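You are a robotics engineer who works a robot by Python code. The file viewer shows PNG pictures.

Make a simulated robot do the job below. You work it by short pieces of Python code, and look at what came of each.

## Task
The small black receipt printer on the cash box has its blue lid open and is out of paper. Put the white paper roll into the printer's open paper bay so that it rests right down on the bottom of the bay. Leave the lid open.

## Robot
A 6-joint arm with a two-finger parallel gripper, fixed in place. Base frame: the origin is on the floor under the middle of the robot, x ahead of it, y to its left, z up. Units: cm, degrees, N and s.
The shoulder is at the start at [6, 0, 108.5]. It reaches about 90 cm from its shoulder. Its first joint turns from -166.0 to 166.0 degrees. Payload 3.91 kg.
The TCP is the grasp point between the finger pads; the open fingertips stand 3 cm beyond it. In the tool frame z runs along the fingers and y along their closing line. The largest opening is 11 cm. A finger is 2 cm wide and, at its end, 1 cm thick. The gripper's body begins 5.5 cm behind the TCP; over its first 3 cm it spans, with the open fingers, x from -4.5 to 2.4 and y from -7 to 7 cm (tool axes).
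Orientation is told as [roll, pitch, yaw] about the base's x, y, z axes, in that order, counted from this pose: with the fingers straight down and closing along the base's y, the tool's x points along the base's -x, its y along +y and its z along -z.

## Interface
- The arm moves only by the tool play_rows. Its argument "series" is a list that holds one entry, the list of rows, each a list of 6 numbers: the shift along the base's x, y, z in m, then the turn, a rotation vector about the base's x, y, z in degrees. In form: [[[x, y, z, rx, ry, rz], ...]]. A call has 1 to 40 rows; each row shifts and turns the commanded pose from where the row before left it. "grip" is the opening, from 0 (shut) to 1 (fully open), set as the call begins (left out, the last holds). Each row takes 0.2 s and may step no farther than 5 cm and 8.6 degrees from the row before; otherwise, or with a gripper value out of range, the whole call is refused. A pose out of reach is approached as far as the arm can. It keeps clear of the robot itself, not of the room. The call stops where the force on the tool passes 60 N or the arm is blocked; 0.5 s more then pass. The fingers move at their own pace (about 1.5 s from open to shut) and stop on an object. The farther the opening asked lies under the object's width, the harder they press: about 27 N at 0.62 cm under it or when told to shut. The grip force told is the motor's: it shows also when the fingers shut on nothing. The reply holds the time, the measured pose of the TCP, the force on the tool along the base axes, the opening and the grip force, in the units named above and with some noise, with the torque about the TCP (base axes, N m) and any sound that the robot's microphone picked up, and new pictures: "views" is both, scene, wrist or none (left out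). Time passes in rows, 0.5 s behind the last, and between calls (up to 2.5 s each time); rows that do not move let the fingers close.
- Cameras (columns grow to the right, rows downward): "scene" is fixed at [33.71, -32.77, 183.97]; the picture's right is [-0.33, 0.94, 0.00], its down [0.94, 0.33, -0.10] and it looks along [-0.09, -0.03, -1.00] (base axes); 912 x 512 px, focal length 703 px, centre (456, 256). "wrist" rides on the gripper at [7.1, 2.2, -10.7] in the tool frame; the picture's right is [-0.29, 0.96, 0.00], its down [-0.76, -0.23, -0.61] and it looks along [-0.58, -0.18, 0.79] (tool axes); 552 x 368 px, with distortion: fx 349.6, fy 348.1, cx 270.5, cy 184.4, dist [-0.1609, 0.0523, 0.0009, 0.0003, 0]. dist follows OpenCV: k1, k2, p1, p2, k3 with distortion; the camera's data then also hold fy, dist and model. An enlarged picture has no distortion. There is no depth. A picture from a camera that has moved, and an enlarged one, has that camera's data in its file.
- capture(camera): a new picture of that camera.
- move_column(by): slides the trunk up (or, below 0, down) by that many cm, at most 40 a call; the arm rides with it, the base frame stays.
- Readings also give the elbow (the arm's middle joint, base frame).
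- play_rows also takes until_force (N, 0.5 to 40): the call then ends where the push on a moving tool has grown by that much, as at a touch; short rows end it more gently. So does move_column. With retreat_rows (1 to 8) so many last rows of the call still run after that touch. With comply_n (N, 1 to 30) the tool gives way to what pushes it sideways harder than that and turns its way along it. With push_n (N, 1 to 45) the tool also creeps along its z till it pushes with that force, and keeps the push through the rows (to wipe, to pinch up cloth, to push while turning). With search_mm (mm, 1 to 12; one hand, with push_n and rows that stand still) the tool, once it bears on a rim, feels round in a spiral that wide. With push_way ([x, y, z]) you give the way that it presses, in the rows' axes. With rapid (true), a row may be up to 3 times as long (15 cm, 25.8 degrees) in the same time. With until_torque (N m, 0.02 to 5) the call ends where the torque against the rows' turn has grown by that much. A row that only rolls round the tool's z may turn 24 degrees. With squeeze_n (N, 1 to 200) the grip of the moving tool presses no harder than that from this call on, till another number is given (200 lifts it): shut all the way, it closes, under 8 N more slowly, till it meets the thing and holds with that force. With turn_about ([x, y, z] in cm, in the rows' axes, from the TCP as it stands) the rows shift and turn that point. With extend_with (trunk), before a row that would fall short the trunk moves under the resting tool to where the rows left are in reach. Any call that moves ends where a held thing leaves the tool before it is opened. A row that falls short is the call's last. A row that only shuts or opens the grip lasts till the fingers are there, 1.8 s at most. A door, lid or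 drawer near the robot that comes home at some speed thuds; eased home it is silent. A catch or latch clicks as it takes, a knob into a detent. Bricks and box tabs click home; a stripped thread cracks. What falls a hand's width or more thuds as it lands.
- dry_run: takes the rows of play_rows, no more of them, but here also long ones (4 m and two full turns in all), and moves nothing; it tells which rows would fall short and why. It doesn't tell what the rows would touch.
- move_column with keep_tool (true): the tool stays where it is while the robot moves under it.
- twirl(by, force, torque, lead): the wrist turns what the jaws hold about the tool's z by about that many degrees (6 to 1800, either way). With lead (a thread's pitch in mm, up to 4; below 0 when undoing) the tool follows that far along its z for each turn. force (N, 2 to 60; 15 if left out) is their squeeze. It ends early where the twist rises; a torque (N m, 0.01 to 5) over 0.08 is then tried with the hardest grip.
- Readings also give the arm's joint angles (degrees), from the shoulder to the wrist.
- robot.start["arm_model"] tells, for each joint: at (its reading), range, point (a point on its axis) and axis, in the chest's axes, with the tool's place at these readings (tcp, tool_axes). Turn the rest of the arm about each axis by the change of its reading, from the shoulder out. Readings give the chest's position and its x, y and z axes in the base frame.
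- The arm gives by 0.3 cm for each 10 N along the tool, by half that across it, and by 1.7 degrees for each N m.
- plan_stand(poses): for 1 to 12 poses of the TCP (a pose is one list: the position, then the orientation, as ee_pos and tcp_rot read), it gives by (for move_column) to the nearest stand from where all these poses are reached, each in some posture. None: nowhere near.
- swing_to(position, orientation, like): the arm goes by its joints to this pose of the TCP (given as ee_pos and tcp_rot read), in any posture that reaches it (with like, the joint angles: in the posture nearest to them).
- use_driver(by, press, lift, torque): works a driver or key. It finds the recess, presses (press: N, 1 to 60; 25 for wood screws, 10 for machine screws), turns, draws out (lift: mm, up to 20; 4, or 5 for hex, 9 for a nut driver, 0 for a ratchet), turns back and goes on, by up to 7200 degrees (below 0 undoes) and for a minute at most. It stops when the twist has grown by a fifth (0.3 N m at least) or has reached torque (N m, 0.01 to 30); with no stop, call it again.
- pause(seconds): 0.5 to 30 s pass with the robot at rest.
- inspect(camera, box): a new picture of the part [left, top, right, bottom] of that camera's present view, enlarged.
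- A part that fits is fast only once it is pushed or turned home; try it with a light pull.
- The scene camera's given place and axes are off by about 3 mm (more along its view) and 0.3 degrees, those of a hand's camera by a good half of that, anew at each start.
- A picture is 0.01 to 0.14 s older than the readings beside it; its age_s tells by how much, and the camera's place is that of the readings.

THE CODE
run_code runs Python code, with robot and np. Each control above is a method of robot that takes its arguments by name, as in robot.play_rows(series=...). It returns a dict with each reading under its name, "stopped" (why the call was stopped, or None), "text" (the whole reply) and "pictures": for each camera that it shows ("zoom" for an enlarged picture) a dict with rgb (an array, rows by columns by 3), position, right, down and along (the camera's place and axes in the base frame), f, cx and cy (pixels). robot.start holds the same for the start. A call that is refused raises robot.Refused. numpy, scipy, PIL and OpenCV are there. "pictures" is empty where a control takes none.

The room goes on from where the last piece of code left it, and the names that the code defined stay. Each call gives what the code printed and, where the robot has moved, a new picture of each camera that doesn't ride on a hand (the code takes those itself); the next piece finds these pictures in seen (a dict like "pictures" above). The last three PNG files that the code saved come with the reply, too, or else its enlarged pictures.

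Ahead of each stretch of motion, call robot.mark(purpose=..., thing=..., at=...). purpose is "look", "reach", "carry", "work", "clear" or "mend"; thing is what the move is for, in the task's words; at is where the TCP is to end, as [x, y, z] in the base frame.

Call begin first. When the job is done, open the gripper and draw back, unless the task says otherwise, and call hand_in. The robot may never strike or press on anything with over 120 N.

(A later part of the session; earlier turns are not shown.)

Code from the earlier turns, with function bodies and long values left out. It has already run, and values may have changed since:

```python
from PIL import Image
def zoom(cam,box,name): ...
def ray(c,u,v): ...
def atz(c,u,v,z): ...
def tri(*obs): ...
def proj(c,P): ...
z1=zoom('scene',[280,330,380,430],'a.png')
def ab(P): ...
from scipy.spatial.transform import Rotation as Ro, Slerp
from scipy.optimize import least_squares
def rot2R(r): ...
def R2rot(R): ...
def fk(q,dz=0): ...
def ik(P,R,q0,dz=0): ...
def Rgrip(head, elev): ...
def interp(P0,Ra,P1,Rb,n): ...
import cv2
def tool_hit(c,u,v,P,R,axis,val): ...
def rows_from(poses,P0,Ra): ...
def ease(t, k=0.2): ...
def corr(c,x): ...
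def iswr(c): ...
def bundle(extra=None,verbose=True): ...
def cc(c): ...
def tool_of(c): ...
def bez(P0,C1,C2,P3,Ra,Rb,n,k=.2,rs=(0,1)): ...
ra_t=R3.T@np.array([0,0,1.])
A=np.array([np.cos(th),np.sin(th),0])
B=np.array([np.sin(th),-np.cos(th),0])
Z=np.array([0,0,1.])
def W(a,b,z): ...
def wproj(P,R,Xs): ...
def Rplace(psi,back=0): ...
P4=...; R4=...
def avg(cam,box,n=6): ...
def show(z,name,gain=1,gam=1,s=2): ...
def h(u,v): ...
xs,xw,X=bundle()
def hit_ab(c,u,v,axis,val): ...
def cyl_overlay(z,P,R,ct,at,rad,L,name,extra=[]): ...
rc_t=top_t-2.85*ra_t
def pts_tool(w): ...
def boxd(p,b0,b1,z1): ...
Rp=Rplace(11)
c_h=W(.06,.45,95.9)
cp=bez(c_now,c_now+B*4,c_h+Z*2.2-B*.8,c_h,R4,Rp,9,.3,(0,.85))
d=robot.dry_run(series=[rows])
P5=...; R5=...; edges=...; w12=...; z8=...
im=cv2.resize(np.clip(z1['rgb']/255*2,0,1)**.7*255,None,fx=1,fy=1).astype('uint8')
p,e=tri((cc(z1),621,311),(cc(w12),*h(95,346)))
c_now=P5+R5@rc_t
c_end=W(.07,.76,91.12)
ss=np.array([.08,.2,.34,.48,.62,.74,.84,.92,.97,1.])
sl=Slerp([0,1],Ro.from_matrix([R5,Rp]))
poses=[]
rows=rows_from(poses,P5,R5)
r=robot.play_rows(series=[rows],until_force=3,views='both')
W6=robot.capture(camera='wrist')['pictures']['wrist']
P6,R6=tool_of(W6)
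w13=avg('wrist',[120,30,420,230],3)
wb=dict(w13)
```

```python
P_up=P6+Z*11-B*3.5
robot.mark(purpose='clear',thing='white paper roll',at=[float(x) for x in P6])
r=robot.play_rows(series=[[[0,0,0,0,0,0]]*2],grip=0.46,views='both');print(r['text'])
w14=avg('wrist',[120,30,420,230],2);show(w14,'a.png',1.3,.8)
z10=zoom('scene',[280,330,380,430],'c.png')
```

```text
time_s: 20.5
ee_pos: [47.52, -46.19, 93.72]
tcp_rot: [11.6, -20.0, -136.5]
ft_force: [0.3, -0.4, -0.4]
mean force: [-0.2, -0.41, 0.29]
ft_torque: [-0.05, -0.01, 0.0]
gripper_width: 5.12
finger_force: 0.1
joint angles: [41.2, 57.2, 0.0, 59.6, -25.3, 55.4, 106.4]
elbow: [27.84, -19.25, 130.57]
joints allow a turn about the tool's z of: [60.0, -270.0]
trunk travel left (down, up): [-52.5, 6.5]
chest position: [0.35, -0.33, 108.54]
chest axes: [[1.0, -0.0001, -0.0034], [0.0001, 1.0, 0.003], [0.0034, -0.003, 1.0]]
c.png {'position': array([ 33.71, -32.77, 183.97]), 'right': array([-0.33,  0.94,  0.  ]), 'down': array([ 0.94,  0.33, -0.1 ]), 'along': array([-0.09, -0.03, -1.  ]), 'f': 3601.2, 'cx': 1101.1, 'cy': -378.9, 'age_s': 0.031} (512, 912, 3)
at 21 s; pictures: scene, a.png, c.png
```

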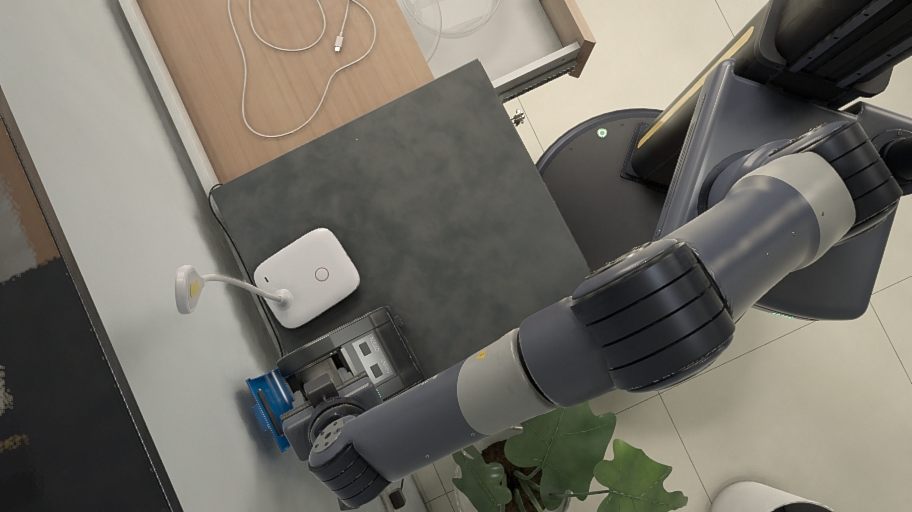

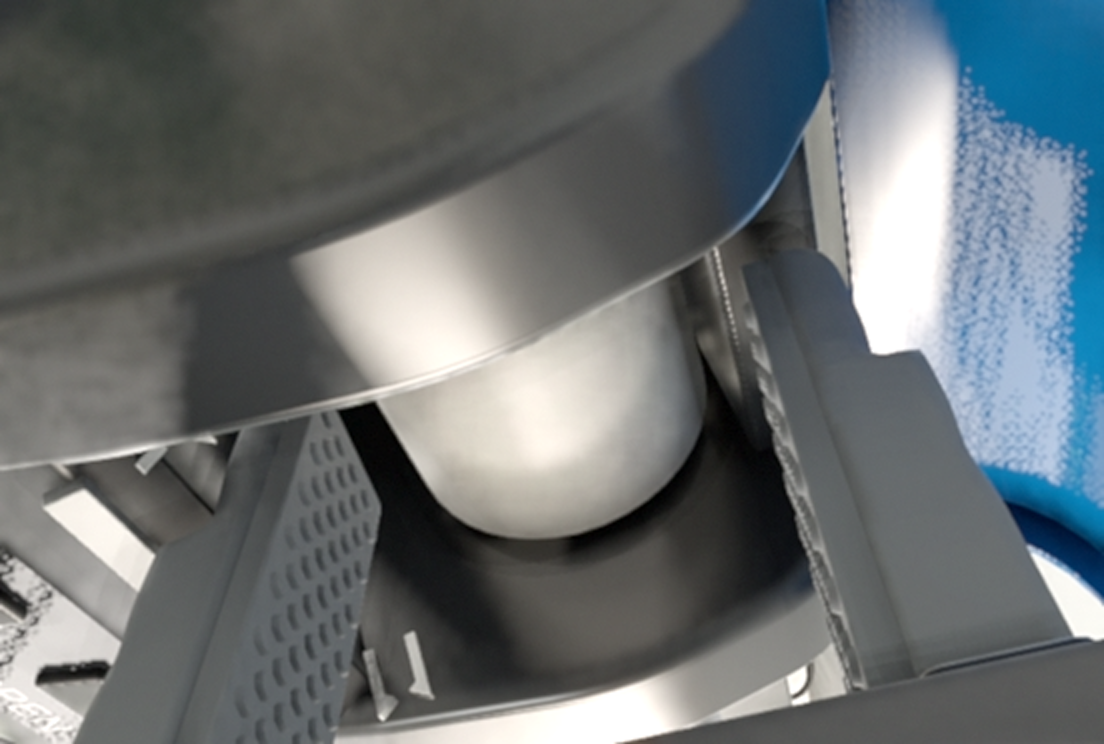

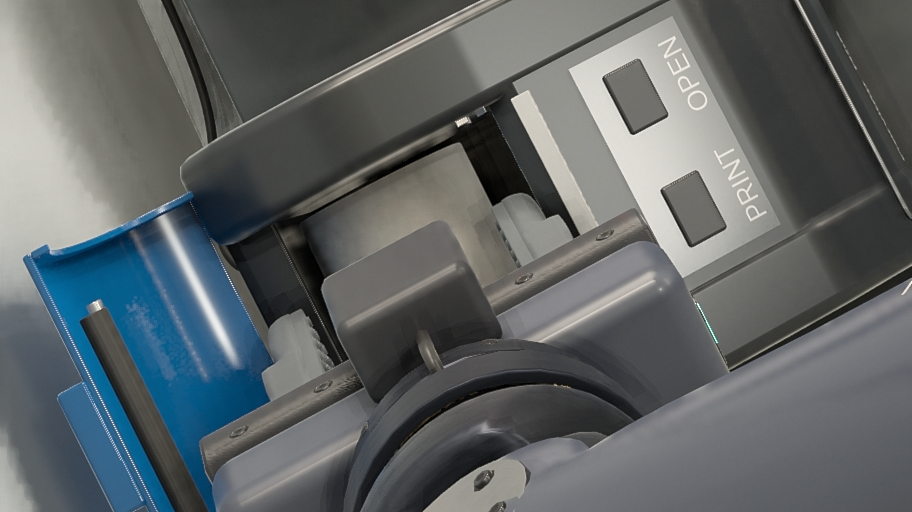

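```python
P7,R7=tool_of(w14)
Pe=P7-R7[:,2]*16-B*1.5
poses=bez(P7,P7-R7[:,2]*6,P7-R7[:,2]*11,Pe,R7,R7,10,.35)
rows=rows_from(poses,P7,R7)
d=robot.dry_run(series=[rows]);print(d['text'])
if 'every row' in d['text']:
    robot.mark(purpose='clear',thing='white paper roll',at=[float(x) for x in Pe])
    r=robot.play_rows(series=[rows],views='both');print(r['text'])
    Image.fromarray(r['pictures']['wrist']['rgb']).save('a.png')
    w15=avg('wrist',[190,20,350,140],3);show(w15,'b.png',1.3,.7)
    z11=zoom('scene',[280,330,380,430],'c.png')
```

```text
every row is in reach
time_s: 22.8
ee_pos: [48.17, -38.91, 108.41]
tcp_rot: [11.6, -20.0, -136.5]
ft_force: [0.1, 0.2, -0.4]
ft_torque: [-0.03, 0.02, 0.01]
gripper_width: 5.12
finger_force: 0.1
joint angles: [35.1, 40.8, 0.0, 62.0, -23.0, 70.5, 105.9]
elbow: [23.66, -12.48, 137.88]
joints allow a turn about the tool's z of: [60.0, -270.0]
trunk travel left (down, up): [-52.5, 6.5]
chest position: [0.34, -0.3, 108.54]
chest axes: [[1.0, -0.0001, -0.0033], [0.0001, 1.0, 0.0027], [0.0033, -0.0027, 1.0]]
c.png {'position': array([ 33.71, -32.77, 183.97]), 'right': array([-0.33,  0.94,  0.  ]), 'down': array([ 0.94,  0.33, -0.1 ]), 'along': array([-0.09, -0.03, -1.  ]), 'f': 3601.2, 'cx': 1101.1, 'cy': -378.9, 'age_s': 0.033} (512, 912, 3)
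at 23 s; pictures: scene, a.png, b.png, c.png
```

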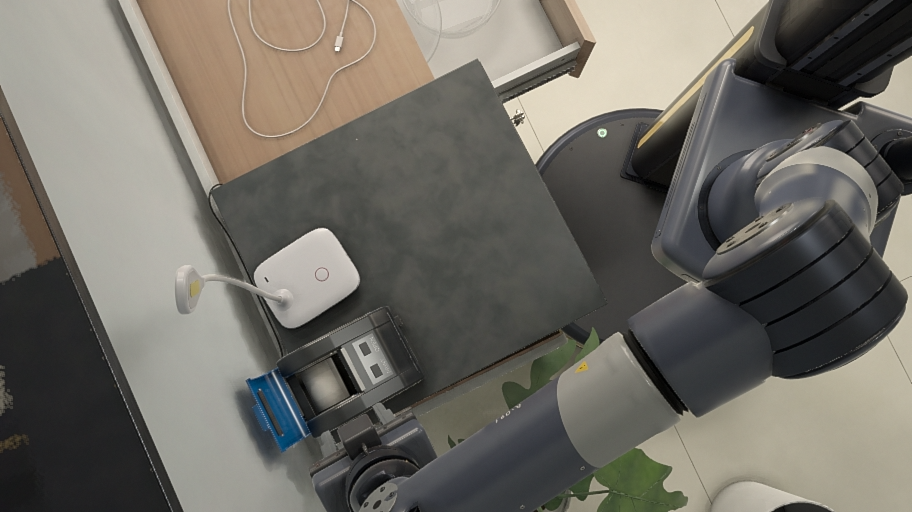

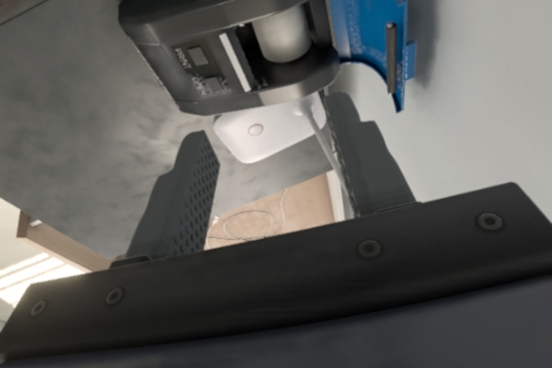

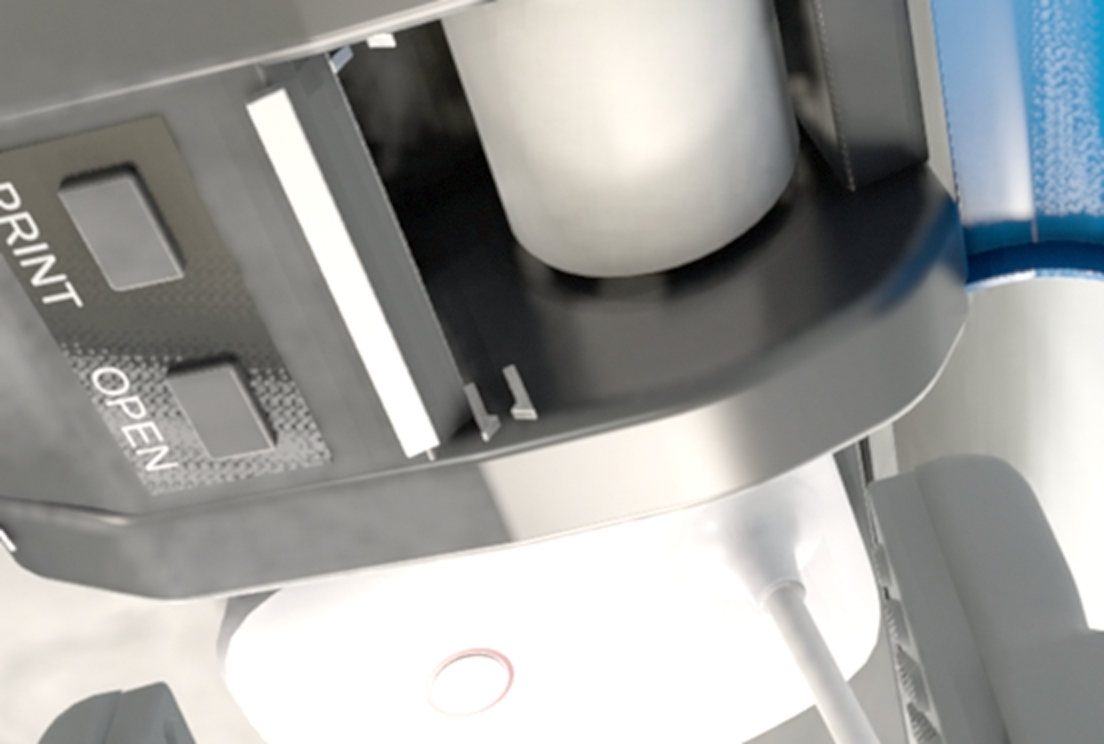

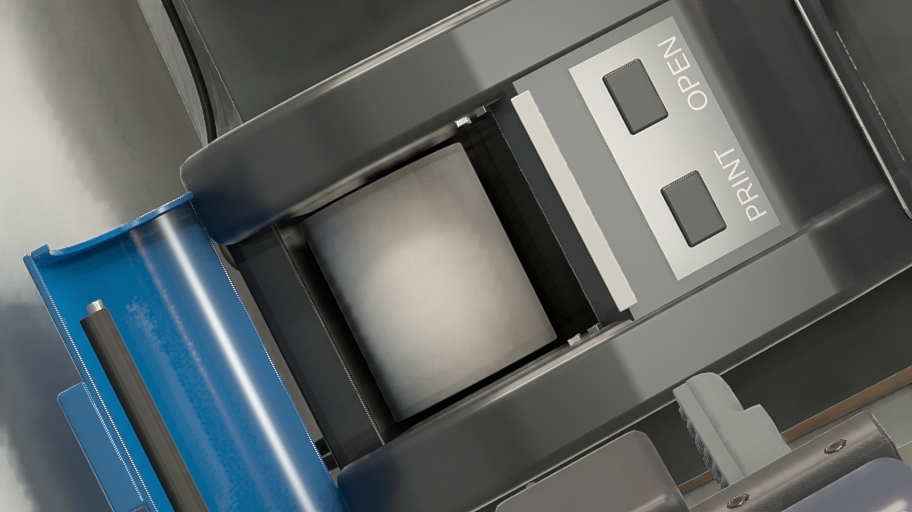

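```python
arc=[(w15,*h(u,v)) for u,v in [(520,243),(560,268),(610,276),(670,268),(730,241),(775,200)]]+[(w14,*h(u,v)) for u,v in [(445,508),(490,531),(545,539),(610,522),(670,479),(700,430)]]
sil=[(w15,*h(442,22)),(w15,*h(500,197)),(w15,*h(776,10)),(w15,*h(797,125)),(z11,461,144),(z11,556,338),(z11,302,222),(z11,400,420),(w14,*h(378,404)),(w14,*h(425,482)),(w14,*h(672,285))]
def f(x):
    C=W(*x[:3]);ax=A+B*x[3]+Z*x[4];ax/=np.linalg.norm(ax);res=[]
    for c,u,v in arc+[(z11,461,143),(z11,302,222)]:
        p,d=ray(cc(c),u,v)
        if c is z11:
            t=(C-p)@d;res.append((p+d*t-C)@ax+2.85)
        else:
            E=C-2.85*ax;Q=p+d*((E-p)@ax)/(d@ax);res.append(np.linalg.norm(Q-E)-2.3)
    for c,u,v in sil:
        p,d=ray(cc(c),u,v);n=np.cross(d,ax);res.append(abs((p-C)@n)/np.linalg.norm(n)-2.3)
    return res
s=least_squares(f,[.07,.7,88.8,0,0]);print('centre',s.x[:3],'yaw,tilt deg',s.x[3:]*57.3,'bottom',s.x[2]-2.3,'res',np.abs(s.fun).max())
z12=robot.inspect(camera='scene',box=[280,330,380,430])['pictures']['zoom']
print('still',np.abs(z12['rgb'].astype(float)-z11['rgb']).mean())
for n,sl_ in dict(lid=np.s_[190:500,20:230],panel=np.s_[10:280,560:800]).items(): print(n,cv2.phaseCorrelate(z1['rgb'][sl_].mean(2).astype('float32'),z12['rgb'][sl_].mean(2).astype('float32'))[0])
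```

```text
centre [ 0.11  0.77 88.67] yaw,tilt deg [ 0.28 -0.06] bottom 86.37298041041846 res 0.15539789030035278
still 0.8466368558114035
lid (0.013016485081763562, 0.02336403629135475)
panel (-0.0034460048170217306, 0.006211797467017277)
at 23 s; pictures: 082_zoom.png
```

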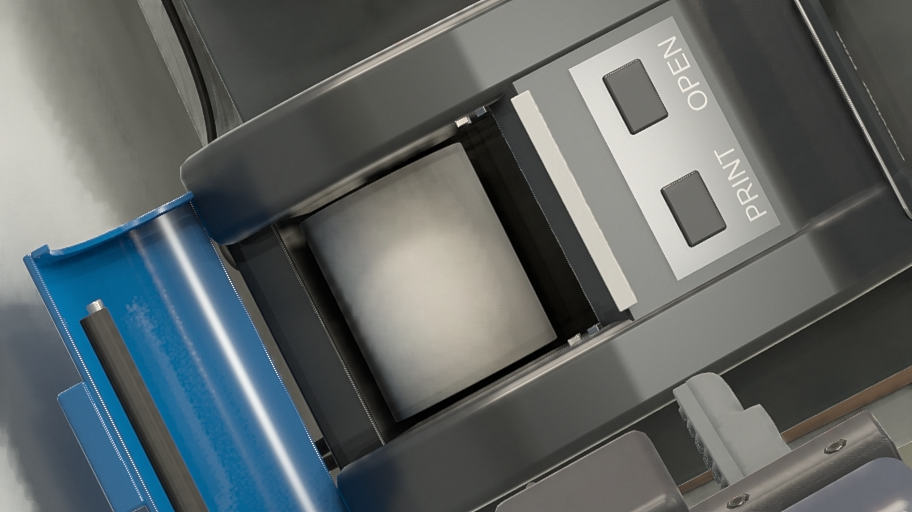

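Request:
hand_in()

```text
Handed in.
```

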